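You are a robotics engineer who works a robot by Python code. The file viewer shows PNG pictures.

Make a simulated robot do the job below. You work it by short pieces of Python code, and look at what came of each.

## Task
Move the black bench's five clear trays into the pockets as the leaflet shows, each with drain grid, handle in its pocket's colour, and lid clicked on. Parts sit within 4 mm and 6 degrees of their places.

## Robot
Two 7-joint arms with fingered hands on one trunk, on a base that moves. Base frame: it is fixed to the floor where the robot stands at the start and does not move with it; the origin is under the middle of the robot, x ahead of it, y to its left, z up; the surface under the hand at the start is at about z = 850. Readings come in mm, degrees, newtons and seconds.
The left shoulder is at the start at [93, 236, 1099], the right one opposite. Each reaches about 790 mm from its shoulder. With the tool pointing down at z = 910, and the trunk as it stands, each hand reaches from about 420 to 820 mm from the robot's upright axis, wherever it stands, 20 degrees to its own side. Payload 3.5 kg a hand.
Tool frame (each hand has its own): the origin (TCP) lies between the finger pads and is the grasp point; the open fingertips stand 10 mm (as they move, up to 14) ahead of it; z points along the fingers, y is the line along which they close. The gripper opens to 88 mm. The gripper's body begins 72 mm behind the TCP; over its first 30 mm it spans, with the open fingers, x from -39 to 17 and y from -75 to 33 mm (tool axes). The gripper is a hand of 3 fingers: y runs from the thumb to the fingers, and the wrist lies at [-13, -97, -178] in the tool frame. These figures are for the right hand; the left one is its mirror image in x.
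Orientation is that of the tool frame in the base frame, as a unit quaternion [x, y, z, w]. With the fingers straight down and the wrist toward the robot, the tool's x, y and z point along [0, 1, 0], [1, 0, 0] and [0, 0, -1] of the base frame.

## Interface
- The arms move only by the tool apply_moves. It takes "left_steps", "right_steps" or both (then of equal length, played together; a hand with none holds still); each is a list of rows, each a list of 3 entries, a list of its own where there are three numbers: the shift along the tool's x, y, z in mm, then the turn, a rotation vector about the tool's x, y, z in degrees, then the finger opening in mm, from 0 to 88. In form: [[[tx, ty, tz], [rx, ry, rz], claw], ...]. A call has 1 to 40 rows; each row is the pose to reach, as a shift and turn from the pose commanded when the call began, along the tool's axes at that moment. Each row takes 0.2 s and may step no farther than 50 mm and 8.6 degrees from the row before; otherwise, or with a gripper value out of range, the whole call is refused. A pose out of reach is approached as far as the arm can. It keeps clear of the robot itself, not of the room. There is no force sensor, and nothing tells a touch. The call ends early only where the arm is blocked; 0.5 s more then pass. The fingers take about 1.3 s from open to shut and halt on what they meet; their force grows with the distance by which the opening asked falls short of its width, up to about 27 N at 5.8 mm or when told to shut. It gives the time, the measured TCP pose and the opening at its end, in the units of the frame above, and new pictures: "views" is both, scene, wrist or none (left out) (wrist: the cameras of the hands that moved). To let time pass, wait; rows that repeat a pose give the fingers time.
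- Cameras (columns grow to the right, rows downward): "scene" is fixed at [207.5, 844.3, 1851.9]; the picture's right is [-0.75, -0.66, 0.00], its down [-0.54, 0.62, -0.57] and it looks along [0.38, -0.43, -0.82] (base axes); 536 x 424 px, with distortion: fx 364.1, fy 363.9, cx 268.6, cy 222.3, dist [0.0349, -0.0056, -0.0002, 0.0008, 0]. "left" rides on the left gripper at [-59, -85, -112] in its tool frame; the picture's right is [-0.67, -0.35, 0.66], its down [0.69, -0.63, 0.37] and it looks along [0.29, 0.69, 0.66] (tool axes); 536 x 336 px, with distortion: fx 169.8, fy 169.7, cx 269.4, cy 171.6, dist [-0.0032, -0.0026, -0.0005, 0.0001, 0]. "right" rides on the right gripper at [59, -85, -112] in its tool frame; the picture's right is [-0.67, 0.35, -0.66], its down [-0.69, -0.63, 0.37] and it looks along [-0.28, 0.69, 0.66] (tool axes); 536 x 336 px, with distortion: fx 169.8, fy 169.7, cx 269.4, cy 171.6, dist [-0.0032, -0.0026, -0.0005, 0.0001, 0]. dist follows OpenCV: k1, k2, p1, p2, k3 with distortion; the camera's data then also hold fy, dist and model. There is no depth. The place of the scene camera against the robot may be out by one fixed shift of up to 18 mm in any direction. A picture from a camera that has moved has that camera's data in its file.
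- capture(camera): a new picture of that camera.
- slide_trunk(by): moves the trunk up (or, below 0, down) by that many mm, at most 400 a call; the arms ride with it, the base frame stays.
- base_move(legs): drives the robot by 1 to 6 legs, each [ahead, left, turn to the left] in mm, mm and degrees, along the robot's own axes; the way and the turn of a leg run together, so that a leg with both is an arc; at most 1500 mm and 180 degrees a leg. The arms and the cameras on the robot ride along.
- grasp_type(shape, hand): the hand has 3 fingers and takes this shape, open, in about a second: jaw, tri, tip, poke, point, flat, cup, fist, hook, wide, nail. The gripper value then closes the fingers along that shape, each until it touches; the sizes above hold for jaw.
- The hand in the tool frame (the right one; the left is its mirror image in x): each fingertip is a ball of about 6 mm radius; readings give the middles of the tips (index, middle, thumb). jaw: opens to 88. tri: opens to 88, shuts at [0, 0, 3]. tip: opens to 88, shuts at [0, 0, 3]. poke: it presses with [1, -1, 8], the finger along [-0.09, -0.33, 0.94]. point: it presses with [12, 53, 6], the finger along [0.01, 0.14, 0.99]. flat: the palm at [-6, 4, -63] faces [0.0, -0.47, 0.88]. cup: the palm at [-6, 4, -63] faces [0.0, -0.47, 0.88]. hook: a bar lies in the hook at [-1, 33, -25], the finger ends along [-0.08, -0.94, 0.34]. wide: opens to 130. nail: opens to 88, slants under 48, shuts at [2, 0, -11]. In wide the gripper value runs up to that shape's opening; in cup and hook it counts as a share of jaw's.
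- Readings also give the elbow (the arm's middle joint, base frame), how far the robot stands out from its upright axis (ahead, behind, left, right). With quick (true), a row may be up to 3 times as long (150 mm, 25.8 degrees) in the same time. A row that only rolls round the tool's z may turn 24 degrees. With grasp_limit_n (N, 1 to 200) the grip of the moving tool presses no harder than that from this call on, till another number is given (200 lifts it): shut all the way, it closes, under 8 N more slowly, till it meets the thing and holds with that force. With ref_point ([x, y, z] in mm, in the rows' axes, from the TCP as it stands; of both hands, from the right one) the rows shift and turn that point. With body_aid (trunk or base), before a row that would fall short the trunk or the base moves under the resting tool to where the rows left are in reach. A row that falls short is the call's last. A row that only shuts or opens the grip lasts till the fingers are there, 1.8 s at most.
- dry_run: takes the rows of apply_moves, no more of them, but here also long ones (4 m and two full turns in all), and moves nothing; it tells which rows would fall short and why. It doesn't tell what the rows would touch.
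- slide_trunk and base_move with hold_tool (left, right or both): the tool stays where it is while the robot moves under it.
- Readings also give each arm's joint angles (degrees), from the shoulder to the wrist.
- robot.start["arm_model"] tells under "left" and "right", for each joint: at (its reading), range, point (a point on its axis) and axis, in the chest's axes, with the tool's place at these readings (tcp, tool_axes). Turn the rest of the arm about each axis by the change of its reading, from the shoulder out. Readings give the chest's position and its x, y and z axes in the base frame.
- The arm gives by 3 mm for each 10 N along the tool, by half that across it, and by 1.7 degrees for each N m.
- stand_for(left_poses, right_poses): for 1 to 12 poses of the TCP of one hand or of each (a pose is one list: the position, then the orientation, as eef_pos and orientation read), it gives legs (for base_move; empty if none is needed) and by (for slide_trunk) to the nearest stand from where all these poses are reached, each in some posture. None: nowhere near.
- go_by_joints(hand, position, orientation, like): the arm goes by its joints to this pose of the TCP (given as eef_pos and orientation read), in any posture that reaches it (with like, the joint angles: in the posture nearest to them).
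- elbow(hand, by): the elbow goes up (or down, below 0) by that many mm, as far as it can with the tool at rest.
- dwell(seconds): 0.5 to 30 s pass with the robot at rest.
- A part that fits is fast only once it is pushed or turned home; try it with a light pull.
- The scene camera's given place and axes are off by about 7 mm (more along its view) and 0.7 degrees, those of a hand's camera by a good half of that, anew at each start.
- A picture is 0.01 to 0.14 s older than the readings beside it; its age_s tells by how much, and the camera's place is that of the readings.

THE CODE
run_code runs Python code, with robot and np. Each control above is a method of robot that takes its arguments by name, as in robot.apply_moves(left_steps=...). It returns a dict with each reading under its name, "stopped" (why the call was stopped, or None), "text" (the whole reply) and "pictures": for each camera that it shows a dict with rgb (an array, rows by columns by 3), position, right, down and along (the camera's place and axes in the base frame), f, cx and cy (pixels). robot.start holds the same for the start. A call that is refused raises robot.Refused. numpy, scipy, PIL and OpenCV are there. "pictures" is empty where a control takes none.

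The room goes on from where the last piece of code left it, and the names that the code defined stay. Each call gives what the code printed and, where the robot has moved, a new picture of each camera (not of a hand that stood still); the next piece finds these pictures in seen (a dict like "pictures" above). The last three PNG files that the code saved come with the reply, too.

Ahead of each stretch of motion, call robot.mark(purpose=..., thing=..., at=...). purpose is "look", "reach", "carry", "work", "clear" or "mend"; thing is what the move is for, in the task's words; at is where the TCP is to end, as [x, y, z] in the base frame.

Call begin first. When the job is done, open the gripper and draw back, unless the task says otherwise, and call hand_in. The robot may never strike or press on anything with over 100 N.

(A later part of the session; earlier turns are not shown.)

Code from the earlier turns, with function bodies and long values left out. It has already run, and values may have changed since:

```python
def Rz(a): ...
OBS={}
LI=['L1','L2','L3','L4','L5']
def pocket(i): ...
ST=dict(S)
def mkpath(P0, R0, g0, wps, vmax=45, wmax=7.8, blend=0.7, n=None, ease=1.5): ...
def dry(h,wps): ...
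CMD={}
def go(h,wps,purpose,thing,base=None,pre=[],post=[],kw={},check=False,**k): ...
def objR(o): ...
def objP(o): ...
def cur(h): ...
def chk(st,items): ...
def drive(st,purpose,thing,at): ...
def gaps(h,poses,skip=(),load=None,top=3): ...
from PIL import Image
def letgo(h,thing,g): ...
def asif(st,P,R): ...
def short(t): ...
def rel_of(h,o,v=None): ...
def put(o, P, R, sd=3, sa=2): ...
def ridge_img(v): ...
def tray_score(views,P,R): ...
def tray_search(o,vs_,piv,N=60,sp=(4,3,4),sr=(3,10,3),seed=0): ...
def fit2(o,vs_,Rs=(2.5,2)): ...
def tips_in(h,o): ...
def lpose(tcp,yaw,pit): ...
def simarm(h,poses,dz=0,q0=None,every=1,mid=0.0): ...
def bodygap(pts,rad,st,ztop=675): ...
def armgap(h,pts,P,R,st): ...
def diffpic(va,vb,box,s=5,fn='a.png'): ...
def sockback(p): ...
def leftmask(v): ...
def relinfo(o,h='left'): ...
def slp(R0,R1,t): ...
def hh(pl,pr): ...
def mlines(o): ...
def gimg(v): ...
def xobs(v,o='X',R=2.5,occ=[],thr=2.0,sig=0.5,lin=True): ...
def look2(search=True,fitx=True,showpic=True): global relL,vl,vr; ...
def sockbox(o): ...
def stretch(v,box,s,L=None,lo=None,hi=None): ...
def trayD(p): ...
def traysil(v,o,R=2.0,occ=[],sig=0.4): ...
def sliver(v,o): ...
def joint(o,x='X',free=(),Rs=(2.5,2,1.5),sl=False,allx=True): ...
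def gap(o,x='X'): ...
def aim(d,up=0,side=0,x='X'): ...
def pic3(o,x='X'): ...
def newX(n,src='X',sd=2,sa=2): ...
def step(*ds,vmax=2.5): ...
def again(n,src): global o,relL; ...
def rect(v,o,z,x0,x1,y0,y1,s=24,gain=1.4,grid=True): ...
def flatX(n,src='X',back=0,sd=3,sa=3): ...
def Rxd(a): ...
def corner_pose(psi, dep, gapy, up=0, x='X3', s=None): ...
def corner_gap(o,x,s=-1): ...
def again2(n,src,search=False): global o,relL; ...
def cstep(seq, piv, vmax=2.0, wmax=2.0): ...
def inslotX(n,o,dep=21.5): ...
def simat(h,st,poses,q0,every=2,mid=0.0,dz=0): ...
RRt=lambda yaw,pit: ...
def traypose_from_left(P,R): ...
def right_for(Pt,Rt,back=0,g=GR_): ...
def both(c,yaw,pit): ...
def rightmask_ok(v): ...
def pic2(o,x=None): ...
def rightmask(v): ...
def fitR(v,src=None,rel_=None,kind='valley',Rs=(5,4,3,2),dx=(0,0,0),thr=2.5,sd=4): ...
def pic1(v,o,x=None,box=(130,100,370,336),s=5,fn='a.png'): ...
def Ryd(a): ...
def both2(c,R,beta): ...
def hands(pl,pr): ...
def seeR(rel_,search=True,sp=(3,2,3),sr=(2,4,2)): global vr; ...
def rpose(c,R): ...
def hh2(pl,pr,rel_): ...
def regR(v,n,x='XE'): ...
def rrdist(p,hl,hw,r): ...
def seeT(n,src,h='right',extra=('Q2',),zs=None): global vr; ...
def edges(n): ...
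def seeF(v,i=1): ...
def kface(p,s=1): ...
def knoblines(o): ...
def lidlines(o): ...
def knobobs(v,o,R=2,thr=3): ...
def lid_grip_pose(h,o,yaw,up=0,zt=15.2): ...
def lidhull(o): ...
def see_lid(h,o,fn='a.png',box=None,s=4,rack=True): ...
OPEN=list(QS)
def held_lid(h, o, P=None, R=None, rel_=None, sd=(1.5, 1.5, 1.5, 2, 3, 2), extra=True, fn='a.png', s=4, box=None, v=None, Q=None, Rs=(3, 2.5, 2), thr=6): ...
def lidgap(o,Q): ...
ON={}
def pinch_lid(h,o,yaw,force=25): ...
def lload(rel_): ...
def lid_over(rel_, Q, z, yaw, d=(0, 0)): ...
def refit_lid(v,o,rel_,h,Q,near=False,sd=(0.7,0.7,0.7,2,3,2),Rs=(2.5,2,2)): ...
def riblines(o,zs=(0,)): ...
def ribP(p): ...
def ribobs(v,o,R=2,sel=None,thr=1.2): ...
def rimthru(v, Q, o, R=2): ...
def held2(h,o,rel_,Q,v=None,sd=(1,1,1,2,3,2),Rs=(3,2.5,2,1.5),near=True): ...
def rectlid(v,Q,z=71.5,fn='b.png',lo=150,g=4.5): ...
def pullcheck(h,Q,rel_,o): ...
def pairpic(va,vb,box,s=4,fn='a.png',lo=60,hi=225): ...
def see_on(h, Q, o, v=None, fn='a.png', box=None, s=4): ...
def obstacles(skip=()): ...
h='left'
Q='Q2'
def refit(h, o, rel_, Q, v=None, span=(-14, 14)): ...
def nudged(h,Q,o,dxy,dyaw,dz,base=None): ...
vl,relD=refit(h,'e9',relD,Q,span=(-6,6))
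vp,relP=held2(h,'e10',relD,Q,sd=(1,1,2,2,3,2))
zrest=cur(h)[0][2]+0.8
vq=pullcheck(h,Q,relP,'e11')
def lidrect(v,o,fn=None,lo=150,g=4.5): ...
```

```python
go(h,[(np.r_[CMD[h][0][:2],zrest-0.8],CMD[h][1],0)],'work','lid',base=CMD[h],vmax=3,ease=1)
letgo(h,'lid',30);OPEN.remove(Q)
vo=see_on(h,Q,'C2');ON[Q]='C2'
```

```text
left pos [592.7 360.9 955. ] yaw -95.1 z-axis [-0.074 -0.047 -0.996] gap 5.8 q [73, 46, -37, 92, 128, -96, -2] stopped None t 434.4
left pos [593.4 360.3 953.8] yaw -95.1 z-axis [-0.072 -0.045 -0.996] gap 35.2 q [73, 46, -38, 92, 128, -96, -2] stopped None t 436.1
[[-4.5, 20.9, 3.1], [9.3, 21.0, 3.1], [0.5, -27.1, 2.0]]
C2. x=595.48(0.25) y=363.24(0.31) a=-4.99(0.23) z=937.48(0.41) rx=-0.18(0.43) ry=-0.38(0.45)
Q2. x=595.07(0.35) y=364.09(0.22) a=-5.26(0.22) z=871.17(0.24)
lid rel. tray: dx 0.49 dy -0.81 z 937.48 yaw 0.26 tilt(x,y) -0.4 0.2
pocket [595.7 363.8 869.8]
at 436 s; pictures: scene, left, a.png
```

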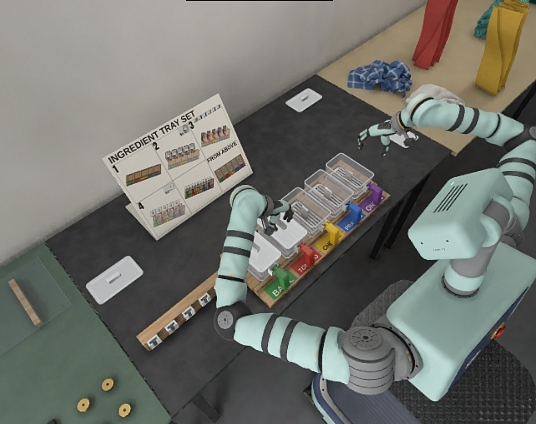

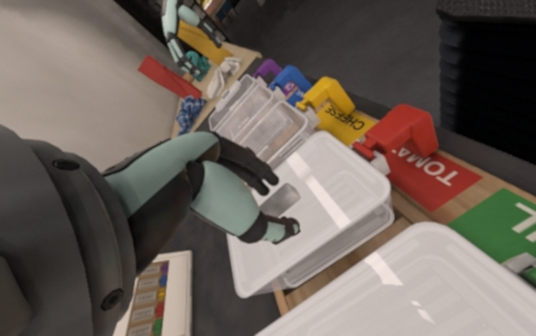

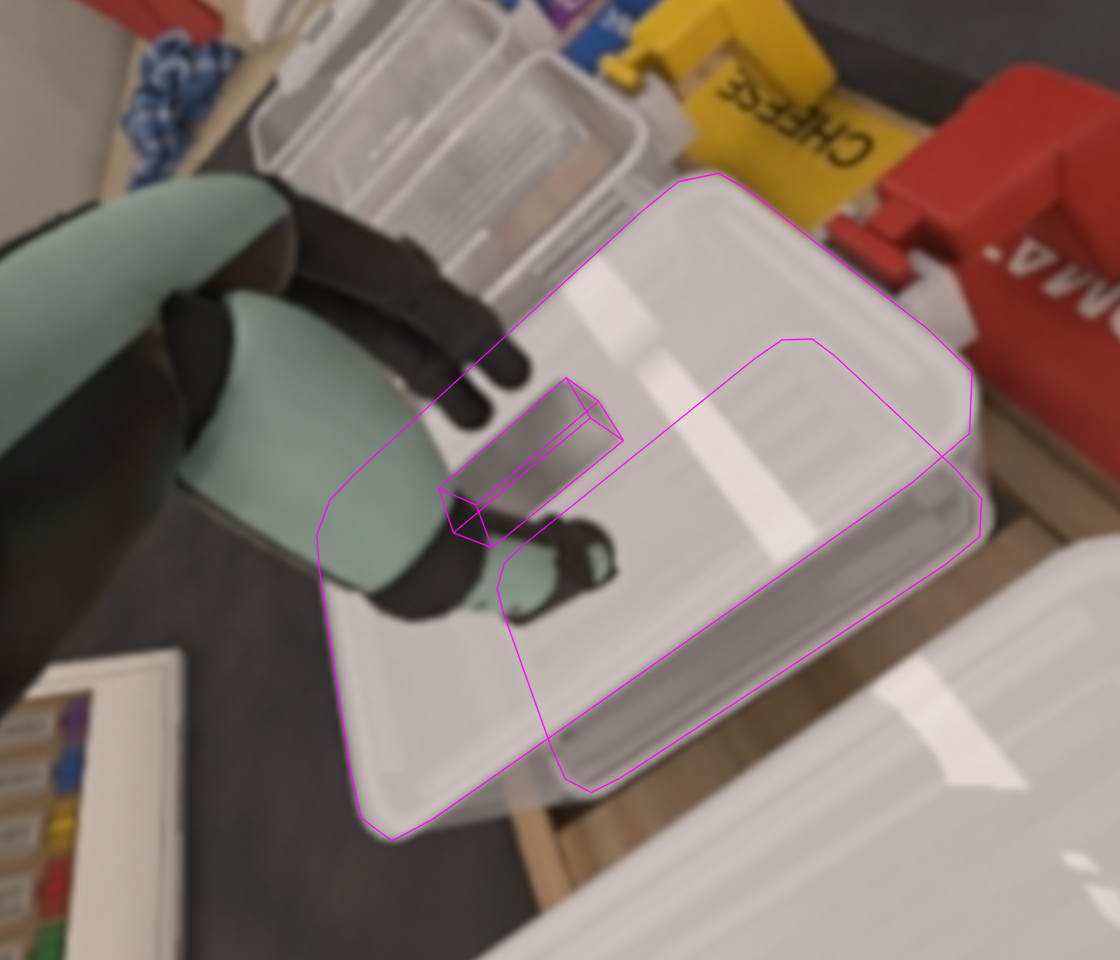

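```python
SL=[115,470,-8];S0n=np.array(ST['robot x, y, heading']);print(S0n)
Pg,Rg=lid_grip_pose('left','L1',-4,0);print(Pg)
Pq,Rq=lid_over(relD,'Q3',937,-94)
for st in (S0n,SL):
    chk(st,[('left','L1',Pg,-4.5),('left','L1up',Pg+[0,0,60],-4.5),('left','Q3',Pq,-94.4)])
print(ST['left_elbow'],ST['right_elbow'],cur('right')[0])
```

```text
[ 63.9 358.   -8.3]
[879.51236837 792.13554309 871.61633545]
stand [ 64. 358.  -8.] clear 144
    left L1 m-99 None
    left L1up m-99 None
    left Q3 m51 ([81, 29, -41, 84, 113, -96, 6], [485, 586, 1026])
stand [115 470  -8] clear 102
    left L1 m47 ([90, 62, -91, 49, 113, -46, 22], [504, 840, 1108])
    left L1up m48 ([94, 65, -86, 50, 113, -55, 25], [499, 845, 1133])
    left Q3 m46 ([102, 23, -70, 76, 118, -67, 4], [538, 627, 1116])
[464.7, 683.3, 1025.8] [191.2, -177.1, 1142.1] [ 533.2   -9.8 1020.5]
at 436 s; pictures: none, as the robot has not moved
```

```python
h='left';P0,R0=CMD[h]
Pa,Ra=asif(SL,Pg+[0,0,58],Rg)
wps=[(P0+[0,0,55],R0,30),(P0+[30,60,80],slp(R0,Ra,0.2),32),(np.array([760,590,1005.]),slp(R0,Ra,0.8),36),(Pa,Ra,36)]
ps=mkpath(P0,R0,30,wps);print(len(ps),Pa.round());print(gaps(h,ps[2:]));print(list(obstacles(()).keys()))
q=simarm(h,ps,every=2)
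print([ (p[0].round(1).tolist(),round(p[2],1)) for p in ps[:4]])
print(dry(h,ps)[:300])
```

```text
15 [830. 676. 930.]
[('C2k', (np.float64(53.2), 0, 4)), ('C1k', (np.float64(62.9), 3, 8)), ('C1', (np.float64(65.2), 5, 8))]
['Q1', 'Q1s', 'Q2', 'Q2s', 'Q5', 'Q5s', 'Q4', 'Q4s', 'Q3', 'Q3s', 'F4', 'F4f', 'F5', 'F5f', 'F3', 'F3f', 'F2', 'F2f', 'F1', 'F1f', 'L1', 'L1k', 'L4', 'L4k', 'L5', 'L5k', 'rack', 'holder', 'leaflet', 'leafback', 'wall', 'bench', 'J1', 'J2', 'J3', 'J4', 'J5', 'C1', 'C1k', 'C2', 'C2k']
0 [593, 361, 968] e0 [75, 46, -38, 91, 129, -97, -1] elbow [469, 680, 1036] wrist [627, 463, 1140]
2 [607, 389, 1020] e0 [79, 53, -37, 92, 132, -98, 7] elbow [467, 700, 1071] wrist [625, 493, 1193]
4 [638, 439, 1030] e0 [78, 60, -35, 92, 127, -95, 14] elbow [450, 733, 1083] wrist [627, 542, 1205]
6 [677, 487, 1022] e0 [76, 64, -35, 90, 120, -91, 20] elbow [438, 753, 1086] wrist [638, 581, 1198]
8 [715, 535, 1014] e0 [75, 67, -37, 85, 112, -88, 26] elbow [430, 763, 1090] wrist [653, 612, 1191]
10 [754, 583, 1006] e0 [76, 67, -39, 78, 103, -86, 33] elbow [431, 763, 1093] wrist [673, 639, 1183]
12 [799, 638, 963] e0 [75, 63, -40, 65, 94, -80, 32] elbow [438, 751, 1078] wrist [708, 673, 1141]
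14 [830, 676, 930] e0 [76, 59, -41, 50, 88, -74, 29] elbow [452, 729, 1070] wrist [735, 697, 1107]
[([593.4, 360.7, 968.2], np.float64(30.0)), ([595.5, 364.9, 1007.1], np.float64(30.1)), ([607.3, 388.7, 1020.0], np.float64(30.9)), ([620.3, 414.1, 1030.3], np.float64(31.8))]
every row is in reach
at 436 s; pictures: scene
```

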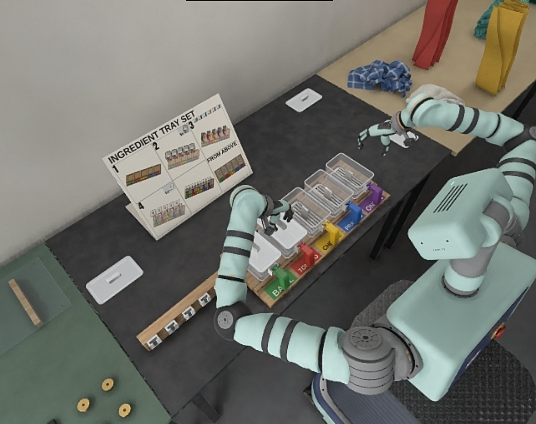

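```python
wps=[(w[0],w[1],30) for w in wps]
go(h,wps,'reach','lid',base=CMD[h])
drive(SL,'reach','lid',Pg+[0,0,58])
vs=see_lid(h,'L1',rack=False)
```

```text
left pos [829.7 676.8 928.4] yaw -4.8 z-axis [-0.005 -0.007 -1.   ] gap 31.3 q [75, 59, -40, 52, 88, -75, 30] stopped None t 439.6
leg [ 35. 118.] -> [117.7, 468.4, -7.9] stopped None clear 99
left pos [877.7 794.1 929. ] yaw -4.3 z-axis [ 0.001 -0.004 -1.   ] gap 31.3 q [75, 59, -40, 52, 88, -74, 30] stopped None t 441.5
right pos [ 587.7  106.  1019.6] yaw 15.0 z-axis [ 0.004  0.005 -1.   ] gap 59.4 q [66, 92, -37, 114, 112, -76, 43] stopped None t 441.5
L1. x=878.32(0.67) y=793.45(0.70) a=85.72(0.25)
l232. t0=-0.42(0.52) r0=-0.01(0.14) t1=-0.38(0.56) r1=-0.01(0.13) t2=-0.82(0.49) r2=0.01(0.14)
{'L1out': (34, 0.27), 'L1knob': (14, 0.76)}
at 441 s; pictures: scene, right, left, a.png
```

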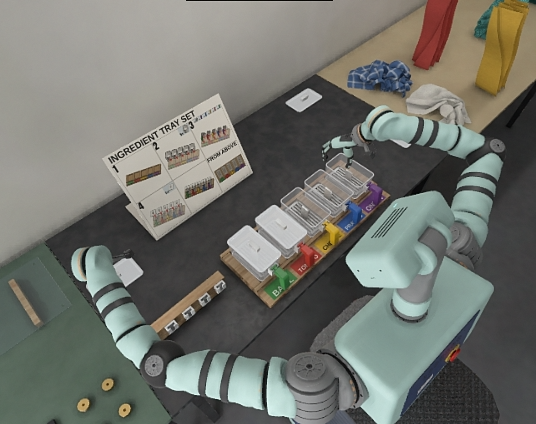

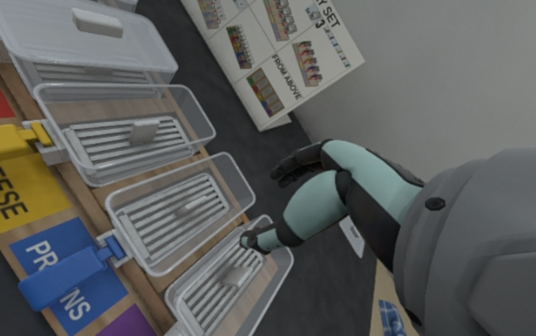

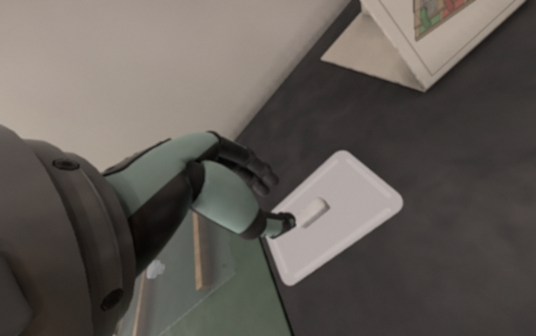

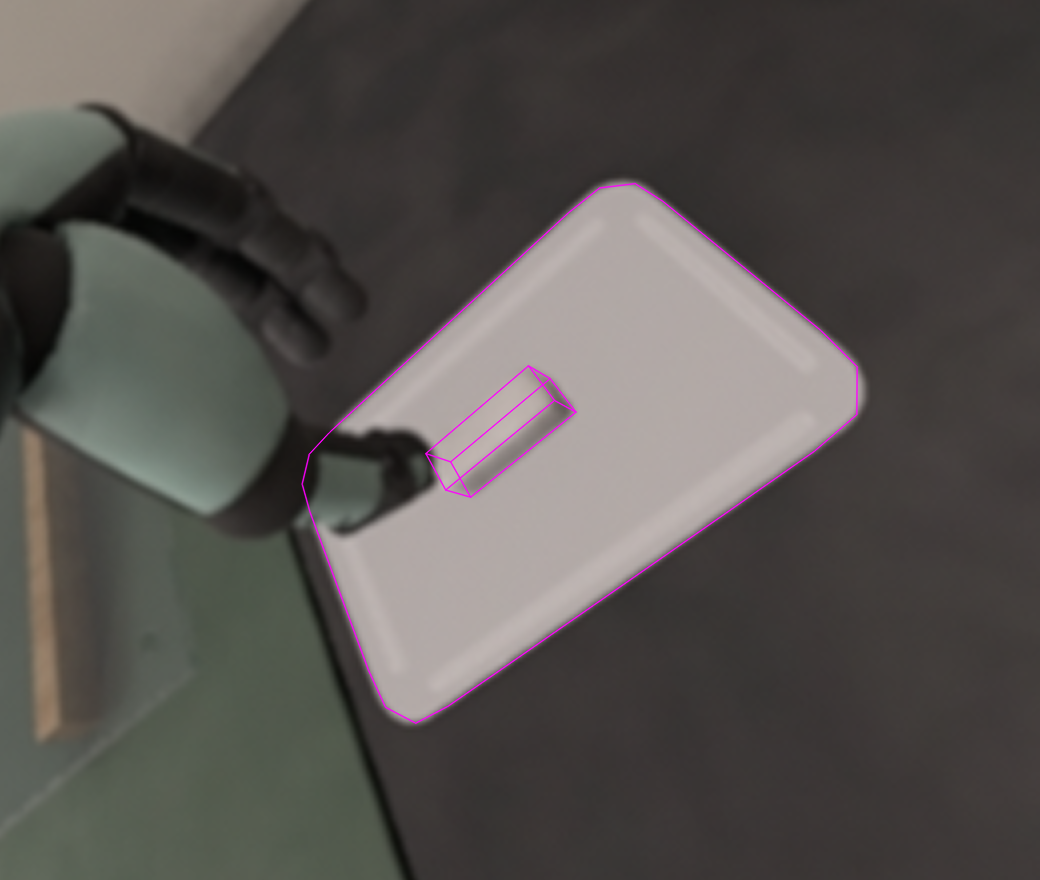

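```python
def pinch_lid(h,o,yaw,force=10,g=30):
    Pg,Rg=lid_grip_pose(h,o,yaw)
    go(h,[(Pg+[0,0,18],Rg,g),(Pg,Rg,g)],'reach','lid',post=[(Pg,Rg,0)],kw=dict(grasp_limit_n=force),vmax=20,blend=0.4)
    print(ST[h+'_fingertips']);LI.remove(o)
    v,r_=held_lid(h,o+'h',objP(o),objR(o),sd=(2,2,0.7,3,2,1.5),extra=False);tips_in(h,o+'h');return v,r_
vl,relD=pinch_lid(h,'L1',-4)
```

```text
left pos [877.6 790.6 871.6] yaw -4.5 z-axis [-0.    -0.003 -1.   ] gap 7.4 q [70, 56, -40, 51, 84, -67, 28] stopped None t 444.8
[[-3.2, 8.5, 3.0], [8.9, 7.3, 2.5], [-0.6, -14.8, 2.6]]
L1h. x=875.74(0.63) y=792.94(0.62) a=88.91(0.23) z=853.65(0.48) rx=-0.29(0.39) ry=-0.24(0.36)
l233. t0=0.13(0.54) r0=0.02(0.14) t1=0.27(0.56) r1=-0.02(0.14) t2=0.41(0.52) r2=-0.00(0.15)
{'L1hout': (32, 0.14), 'L1hknob': (5, 0.24)}
in hand [ 2.5 -2.5 18.4] up [-0.009 -0.005 -1.   ] long [ 0.998 -0.059 -0.009]
left [[-6.2, -10.8, 15.4], [5.9, -10.3, 15.8], [-2.3, 12.3, 15.9]]
at 445 s; pictures: scene, left, a.png
```

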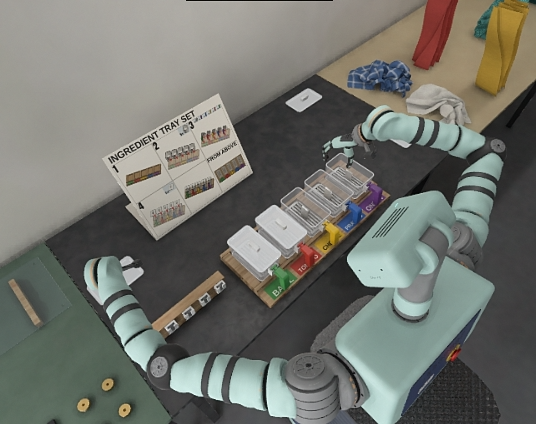

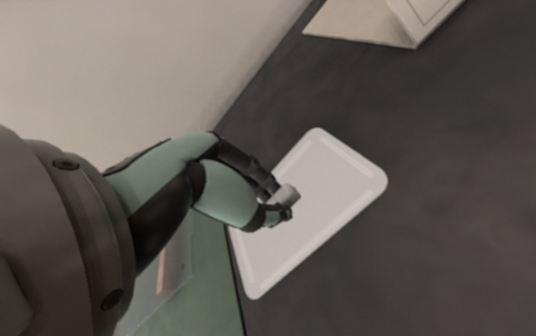

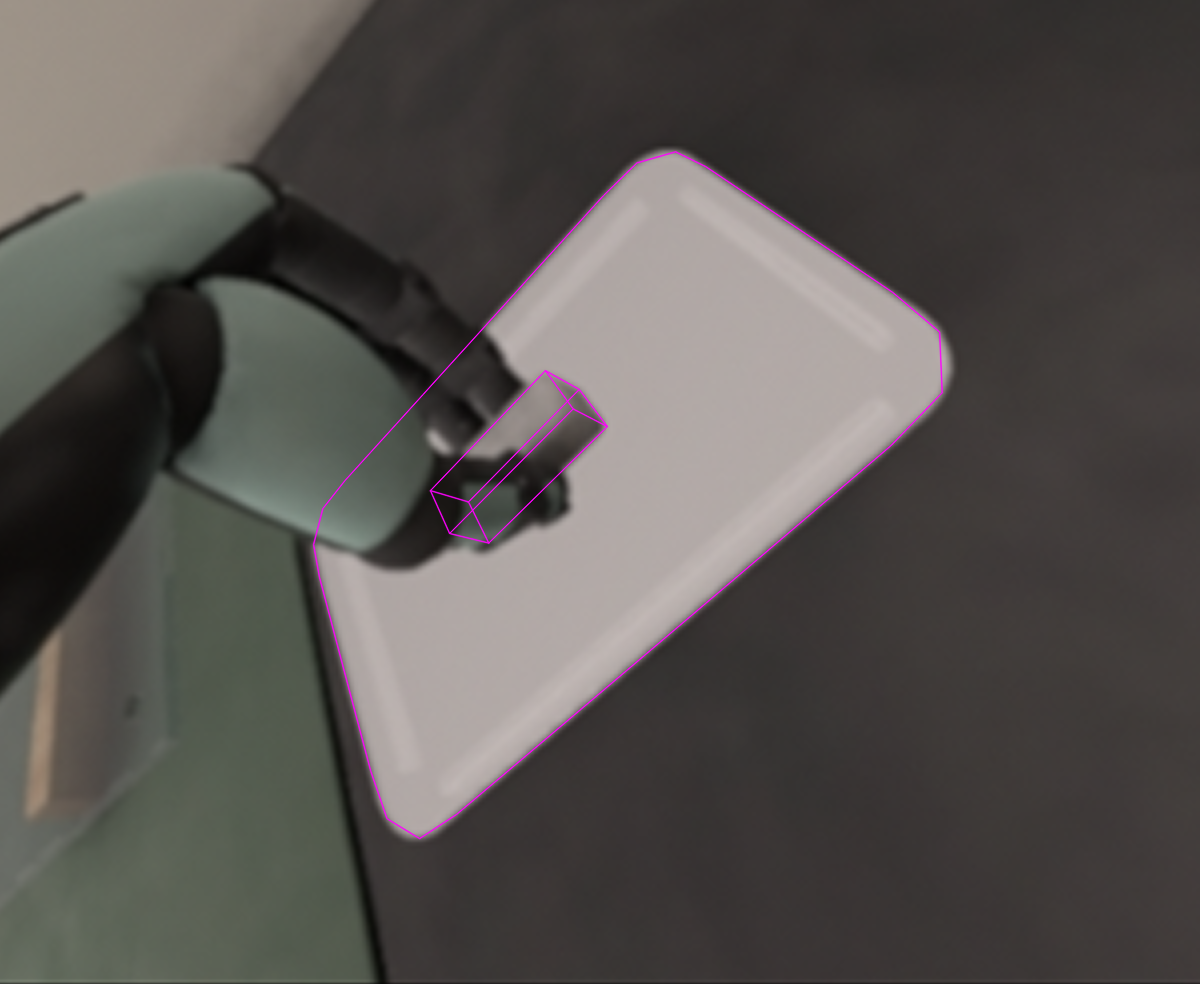

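```python
Q='Q3';P0,R0=cur(h)
relN=(relD[0],Rz(2.5)@relD[1])
P1,R1=lid_over(relN,Q,950,-94)
wps=[(P0+[-5,0,45],R0,0),(np.array([770,690,985.]),slp(R0,R1,0.25),0),(np.array([660,450,1008.]),slp(R0,R1,0.8),0),(P1+[3,15,42],R1,0),(P1,R1,0)]
ps=mkpath(P0,R0,0,wps,vmax=40);print(len(ps),P1.round());print(gaps(h,ps[2:],load=lload(relD),top=5))
q=simarm(h,ps,every=3)
print([ (p[0].round(1).tolist()) for p in ps[-5:]])
print(dry(h,ps)[:300])
```

```text
20 [584. 252. 968.]
[('Q3', (np.float64(8.8), 17, 22)), ('J3', (np.float64(13.1), 17, 19)), ('C2', (np.float64(13.2), 17, 32)), ('Q3s', (np.float64(13.8), 17, 19)), ('Q2', (np.float64(17.7), 17, 32))]
0 [877, 790, 885] e0 [71, 56, -40, 50, 84, -69, 27] elbow [496, 842, 1046] wrist [781, 811, 1062]
3 [820, 739, 952] e0 [69, 66, -38, 75, 94, -80, 35] elbow [471, 883, 1067] wrist [731, 779, 1130]
6 [755, 657, 988] e0 [70, 68, -36, 92, 104, -85, 35] elbow [466, 890, 1078] wrist [682, 722, 1166]
9 [707, 553, 998] e0 [76, 59, -38, 96, 110, -89, 28] elbow [496, 849, 1073] wrist [664, 640, 1176]
12 [660, 450, 1008] e0 [83, 46, -42, 94, 116, -93, 20] elbow [528, 779, 1071] wrist [651, 546, 1186]
15 [618, 344, 1009] e0 [90, 31, -46, 87, 114, -93, 19] elbow [542, 691, 1077] wrist [627, 440, 1188]
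18 [585, 257, 980] e0 [93, 16, -49, 75, 110, -89, 12] elbow [531, 612, 1066] wrist [607, 351, 1159]
19 [584, 252, 968] e0 [92, 15, -49, 75, 108, -88, 11] elbow [530, 609, 1059] wrist [606, 347, 1147]
[[617.6, 343.7, 1009.4], [603.5, 308.3, 1009.9], [589.9, 274.1, 1008.6], [585.0, 256.6, 980.4], [584.1, 252.4, 968.4]]
every row is in reach
at 445 s; pictures: scene
```

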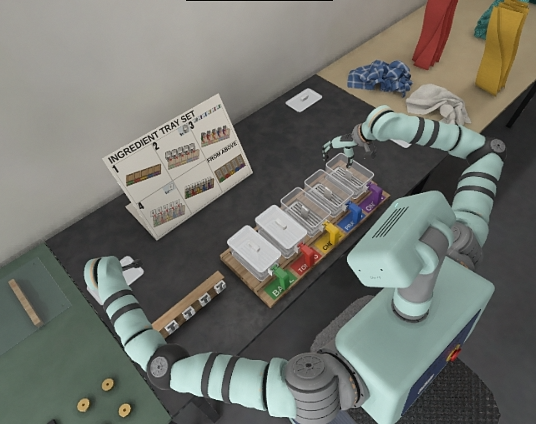

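```python
go(h,wps,'carry','lid',vmax=40)
print(ST['left_fingertips'])
vl,relD=refit(h,'f1',relN,Q);rectlid(vl,Q,81)
```

```text
left pos [583.3 252.5 966. ] yaw -94.6 z-axis [-0.012  0.008 -1.   ] gap 7.6 q [92, 16, -51, 76, 108, -87, 12] stopped None t 449.7
[[-6.4, 7.0, 3.6], [9.1, 8.2, 3.6], [1.0, -14.7, 2.1]]
coarse [19.8 -1.   0. ]
f1. x=586.42(0.26) y=256.59(0.32) a=-4.80(0.22) z=946.83(0.44) rx=-0.34(0.46) ry=1.49(0.46)
l234. t0=-0.36(0.41) r0=0.01(0.09) t1=0.45(0.36) r1=0.04(0.09) t2=0.58(0.23) r2=0.04(0.08)
Q3. x=585.15(0.30) y=254.82(0.23) a=-4.35(0.23) z=871.18(0.20)
{'rackL2': (5, 0.07), 'rackL3': (6, 0.1), 'rackL4': (2, 0.37), 'rackL5': (1, 0.25), 'Q4top': (22, 0.41), 'Q5top': (27, 0.34), 'Q3bot': (14, 0.07), 'f1out': (31, 0.45), 'f1rib': (23, 0.87), 'Q3top': (2, 0.55)}
in hand [ 2.3 -3.6 18.3] up [ 0.017 -0.012 -1.   ] long [1.    0.004 0.017]
lid rel. tray: dx 1.14 dy 1.86 z 946.83 yaw -0.46 tilt(x,y) 1.5 0.3
at 450 s; pictures: scene, left, a.png, b.png
```

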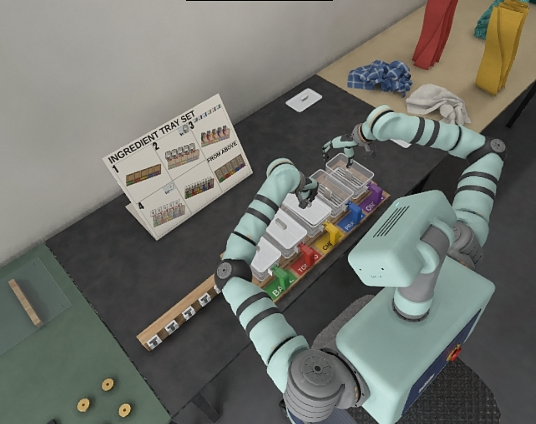

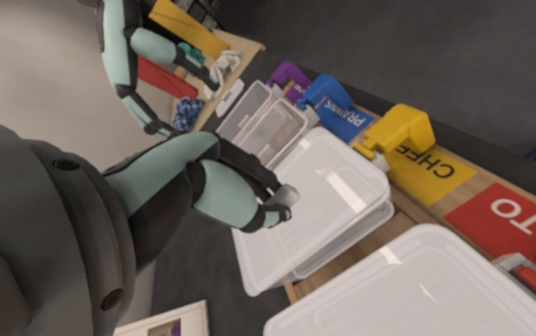

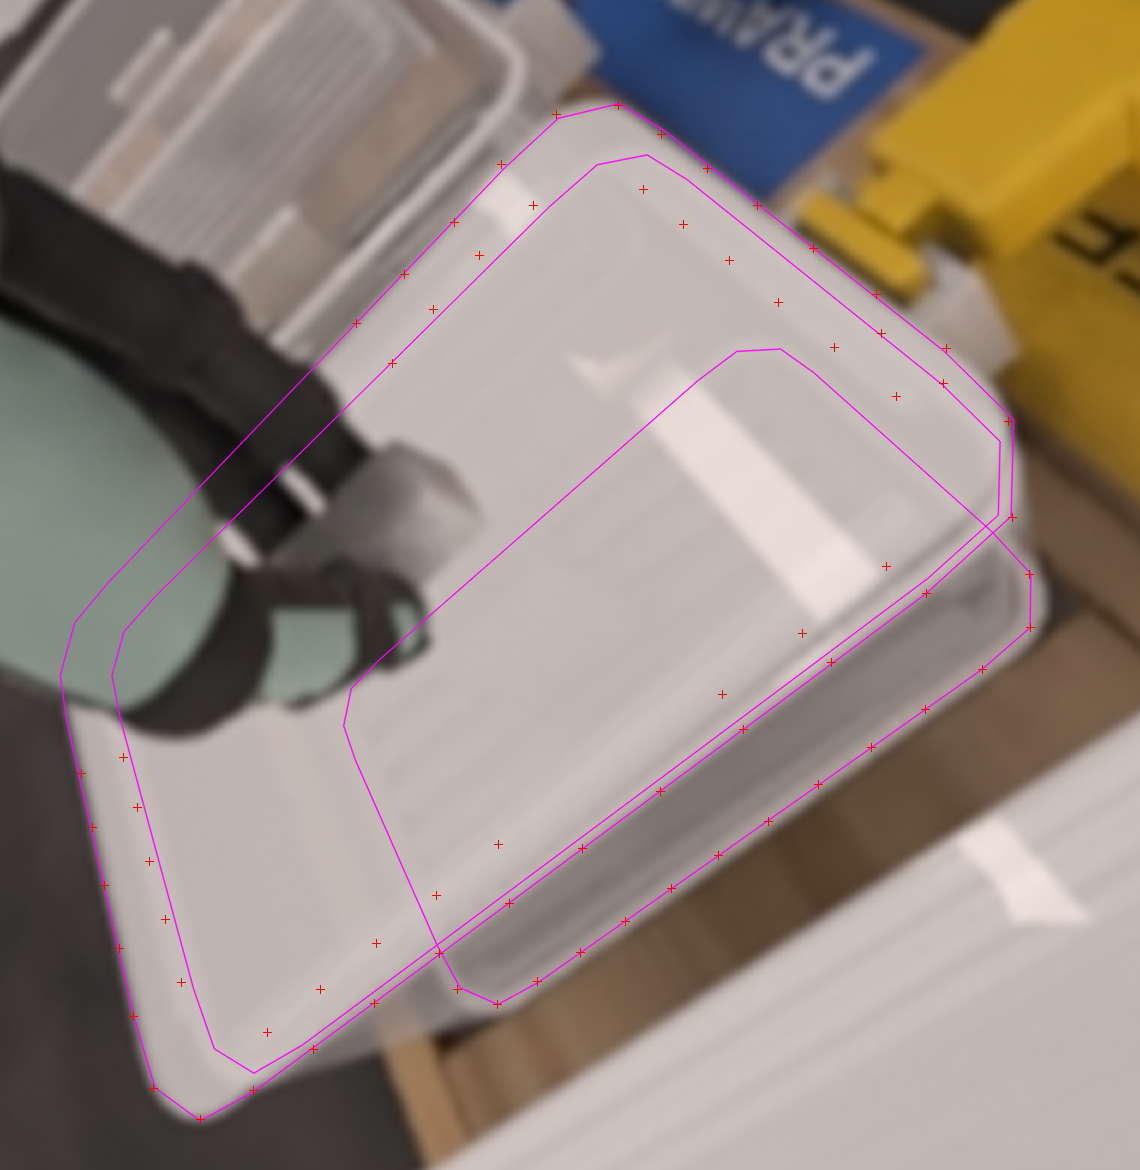

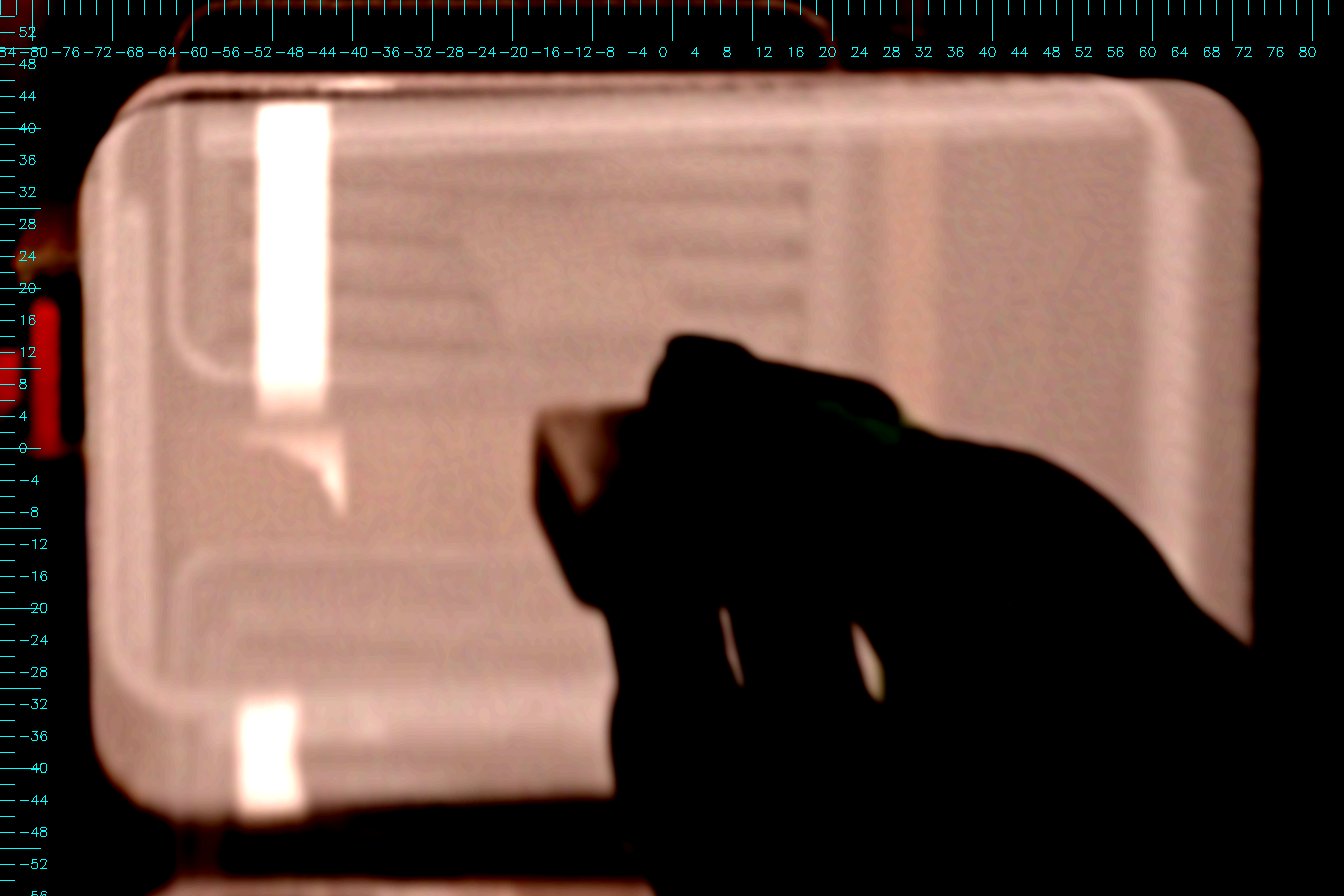

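```python
def refit2(h,o,Q,v,dyaw=0,dy=0):
    for k in [k for k in OBS if k[0]==v and k[1]!='tool' and len(k)==3]: OBS.pop(k)
    put(o+'b',objP(o)+objR(Q)@[0,dy,0],Rz(dyaw)@objR(o),2,2)
    return held2(h,o+'b',rel_of(h,o+'b'),Q,v=v,sd=(1.5,1.5,1.2,2,3,2),Rs=(3,2.5,2,1.5),near=False)
print([k for k in OBS if k[0]==vl])
vl,relD=refit2(h,'f1',Q,vl,1.5,-1.2);print([k for k in OBS if k[0]==vl]);Image.fromarray(lidrect(vl,'f1b')).save('b.png')
```

```text
[('l234', 'tool'), ('l234', 'rack', 'L2'), ('l234', 'rack', 'L3'), ('l234', 'rack', 'L4'), ('l234', 'rack', 'L5'), ('l234', 'Q4', 'top'), ('l234', 'Q5', 'top'), ('l234', 'Q3', 'bot'), ('l234', 'f1', 'out'), ('l234', 'f1', 'rib'), ('l234', 'Q3', 'top')]
f1b. x=586.39(0.25) y=255.98(0.34) a=-3.59(0.23) z=946.94(0.43) rx=1.60(0.46) ry=1.83(0.42)
l234. t0=-0.33(0.41) r0=0.00(0.09) t1=0.46(0.36) r1=0.04(0.09) t2=0.59(0.23) r2=0.04(0.08)
Q3. x=585.05(0.29) y=254.81(0.23) a=-4.36(0.23) z=871.17(0.20)
{'rackL2': (5, 0.06), 'rackL3': (6, 0.09), 'rackL4': (2, 0.33), 'rackL5': (1, 0.26), 'Q4top': (22, 0.41), 'Q5top': (27, 0.34), 'Q3top': (2, 0.36), 'Q3bot': (14, 0.05), 'f1bout': (19, 0.24), 'f1brib': (25, 0.27)}
in hand [ 2.3 -3.  18.1] up [ 0.023  0.021 -1.   ] long [ 1.    -0.018  0.023]
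lid rel. tray: dx 1.25 dy 1.27 z 946.94 yaw 0.78 tilt(x,y) 1.9 -1.6
[('l234', 'tool'), ('l234', 'rack', 'L2'), ('l234', 'rack', 'L3'), ('l234', 'rack', 'L4'), ('l234', 'rack', 'L5'), ('l234', 'Q4', 'top'), ('l234', 'Q5', 'top'), ('l234', 'Q3', 'top'), ('l234', 'Q3', 'bot'), ('l234', 'f1b', 'out'), ('l234', 'f1b', 'rib')]
at 450 s; pictures: a.png, b.png
```

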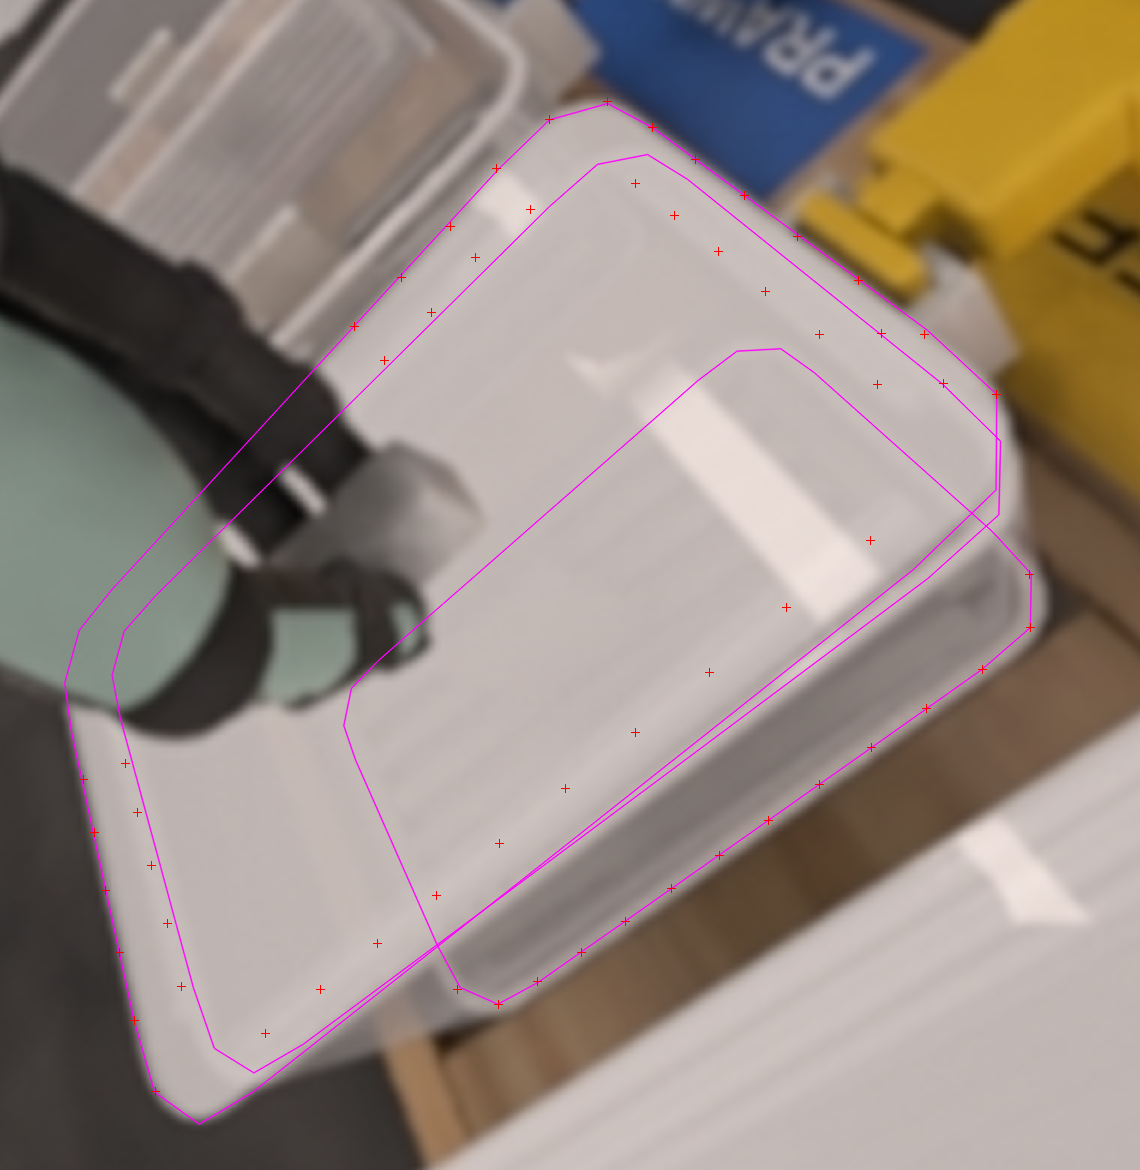

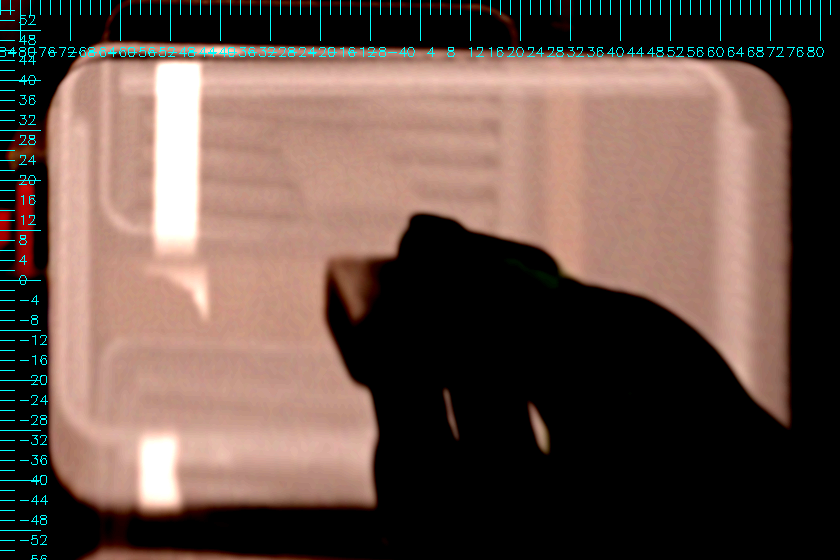

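```python
print(pocket(3))
dd=(0.2,-0.4)
go(h,[(*lid_over(relD,Q,943.0,-94,dd),0),(*lid_over(relD,Q,937.4,-94,dd),0)],'carry','lid',vmax=2.5,wmax=1.0,blend=0.2)
print(ST['left_fingertips'])
vl,relD=held2(h,'f2',relD,Q,sd=(1,1,2,2,3,2),near=False);rectlid(vl,Q,71.5)
```

```text
[587.22388911 254.02226116 869.83092898]
left pos [582.9 251.7 956.5] yaw -95.6 z-axis [ 0.017 -0.017 -1.   ] gap 6.7 q [90, 16, -51, 78, 106, -85, 10] stopped None t 451.3
[[-6.4, 7.0, 3.6], [9.1, 8.2, 3.6], [-0.6, -12.9, 3.1]]
f2. x=585.32(0.24) y=254.06(0.33) a=-3.58(0.24) z=938.53(0.43) rx=-0.09(0.46) ry=-0.15(0.40)
l235. t0=0.11(0.40) r0=-0.03(0.09) t1=0.73(0.35) r1=0.02(0.09) t2=-0.08(0.21) r2=0.03(0.09)
Q3. x=585.05(0.32) y=254.67(0.23) a=-4.45(0.23) z=871.20(0.19)
{'rackL2': (5, 0.03), 'rackL3': (6, 0.09), 'rackL4': (2, 0.27), 'rackL5': (1, 0.39), 'Q4top': (20, 0.49), 'Q5top': (26, 0.45), 'Q3top': (2, 0.55), 'Q3bot': (15, 0.17), 'f2out': (20, 0.21), 'f2rib': (16, 0.18)}
in hand [ 2.1 -2.6 18.2] up [ 0.018  0.014 -1.   ] long [ 0.999 -0.034  0.017]
lid rel. tray: dx 0.32 dy -0.59 z 938.53 yaw 0.87 tilt(x,y) -0.2 0.1
at 451 s; pictures: scene, left, a.png, b.png
```

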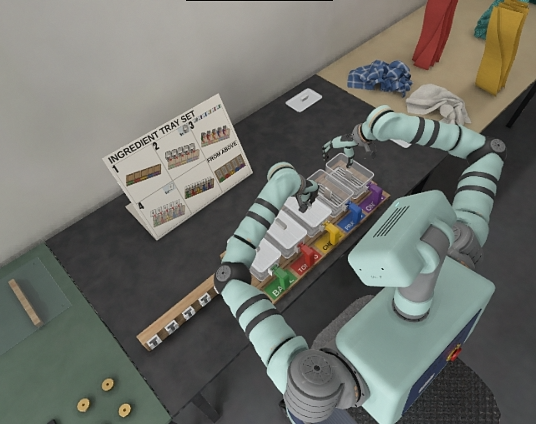

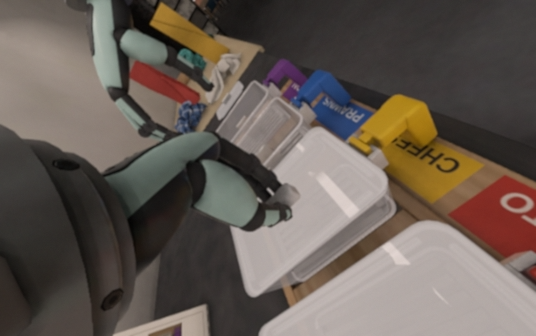

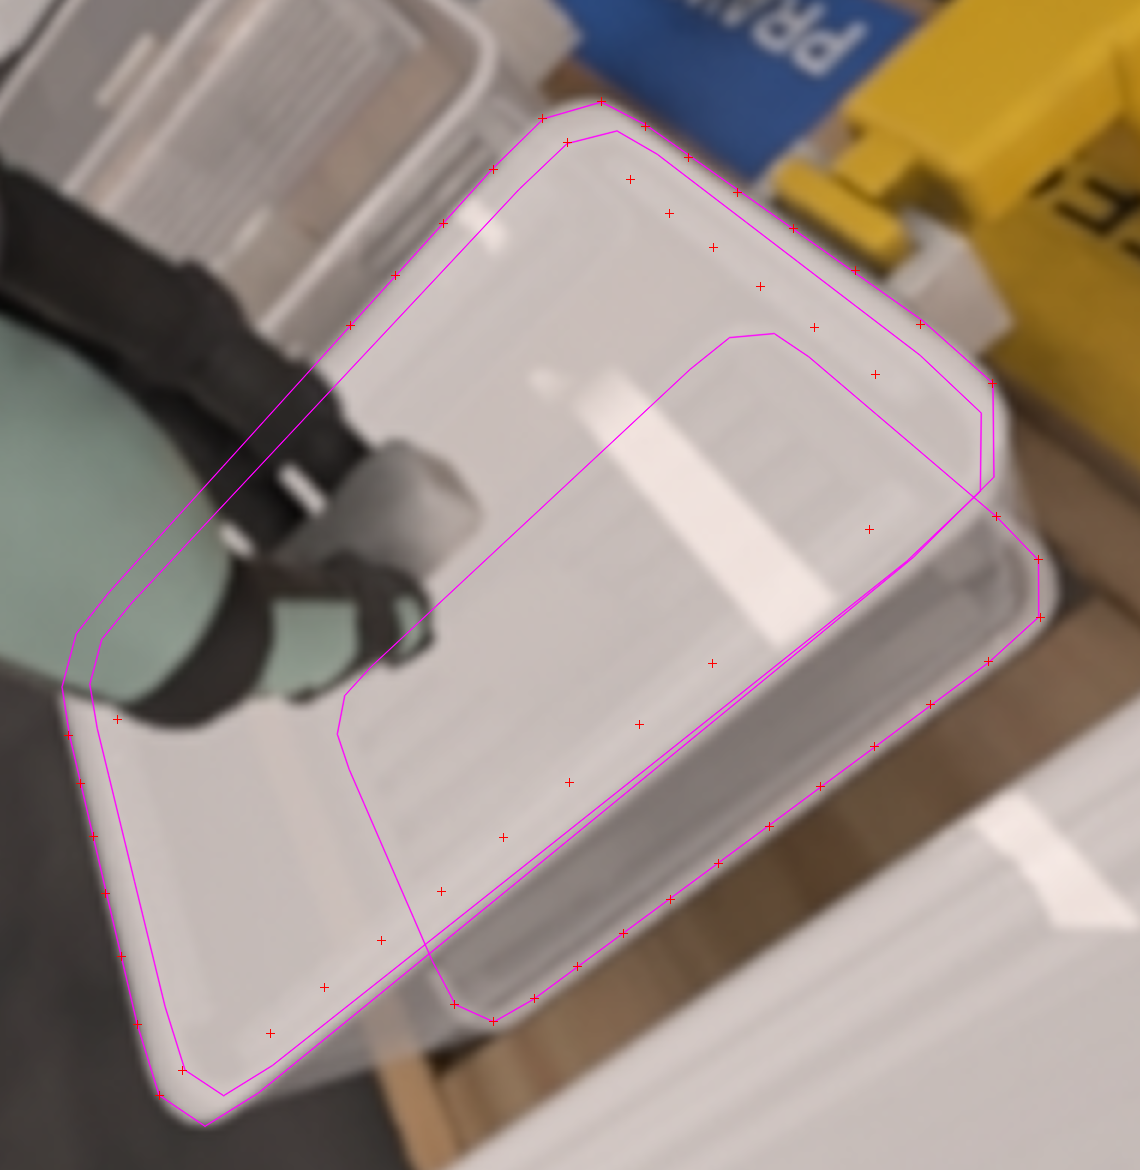

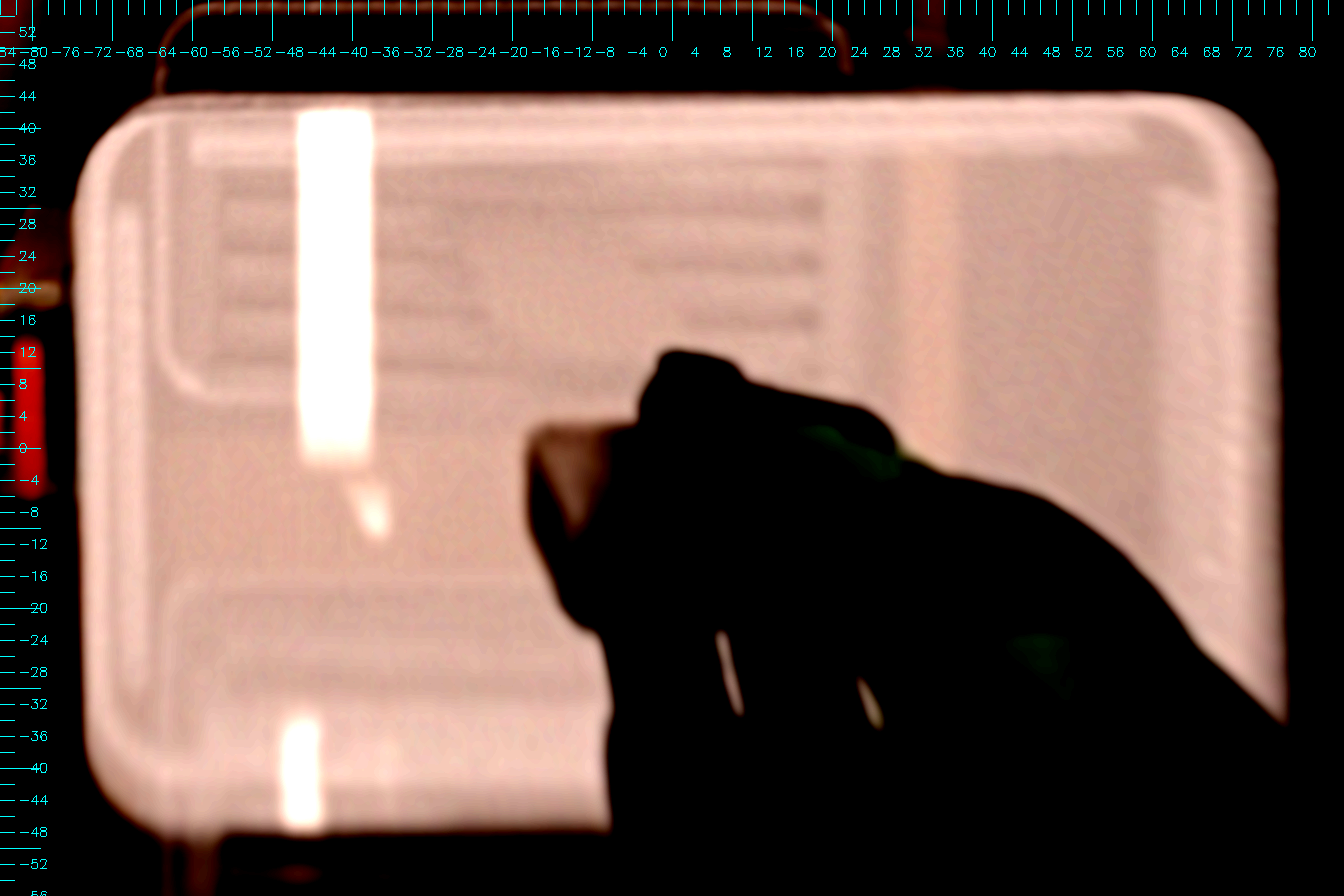

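```python
print(CMD[h][0],cur(h)[0])
go(h,[(CMD[h][0]+[0,0,-9.5],CMD[h][1],0)],'work','lid',base=CMD[h],vmax=3.0,ease=1,kw=dict(grasp_limit_n=22))
print(ST['left_fingertips'],CMD[h][0],cur(h)[0])
vp,relP=held2(h,'f3',relD,Q,sd=(1,1,2,2,3,2));Image.fromarray(np.hstack([lidrect(vl,'f2'),lidrect(vp,'f3')])).save('b.png')
```

```text
[582.27119158 252.09748841 955.54769763] [582.62251492 252.03686538 956.75969423]
left pos [581.5 251.  953.2] yaw -95.6 z-axis [ 0.019 -0.023 -1.   ] gap 6.6 q [90, 16, -51, 78, 105, -84, 10] stopped None t 452.7
[[-4.5, 7.6, 2.7], [9.5, 7.1, 3.0], [0.9, -13.0, 2.6]] [582.27119158 252.09748841 946.04769763] [581.5 251.  953.2]
f3. x=585.32(0.25) y=253.48(0.31) a=-3.86(0.23) z=937.06(0.42) rx=-0.63(0.41) ry=-0.64(0.39)
l236. t0=0.53(0.41) r0=-0.06(0.09) t1=0.35(0.34) r1=0.02(0.09) t2=0.76(0.20) r2=-0.01(0.09)
Q3. x=584.74(0.32) y=254.36(0.23) a=-4.50(0.23) z=871.21(0.19)
{'rackL2': (5, 0.11), 'rackL3': (6, 0.21), 'rackL4': (3, 0.21), 'rackL5': (1, 0.23), 'Q4top': (20, 0.71), 'Q5top': (26, 0.35), 'Q3top': (3, 0.38), 'Q3bot': (15, 0.15), 'f3out': (32, 0.28), 'f3rib': (15, 0.49)}
in hand [ 3.6 -3.2 16.1] up [ 0.013  0.011 -1.   ] long [ 0.999 -0.032  0.013]
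lid rel. tray: dx 0.65 dy -0.83 z 937.06 yaw 0.64 tilt(x,y) -0.6 0.6
at 453 s; pictures: scene, left, a.png, b.png
```

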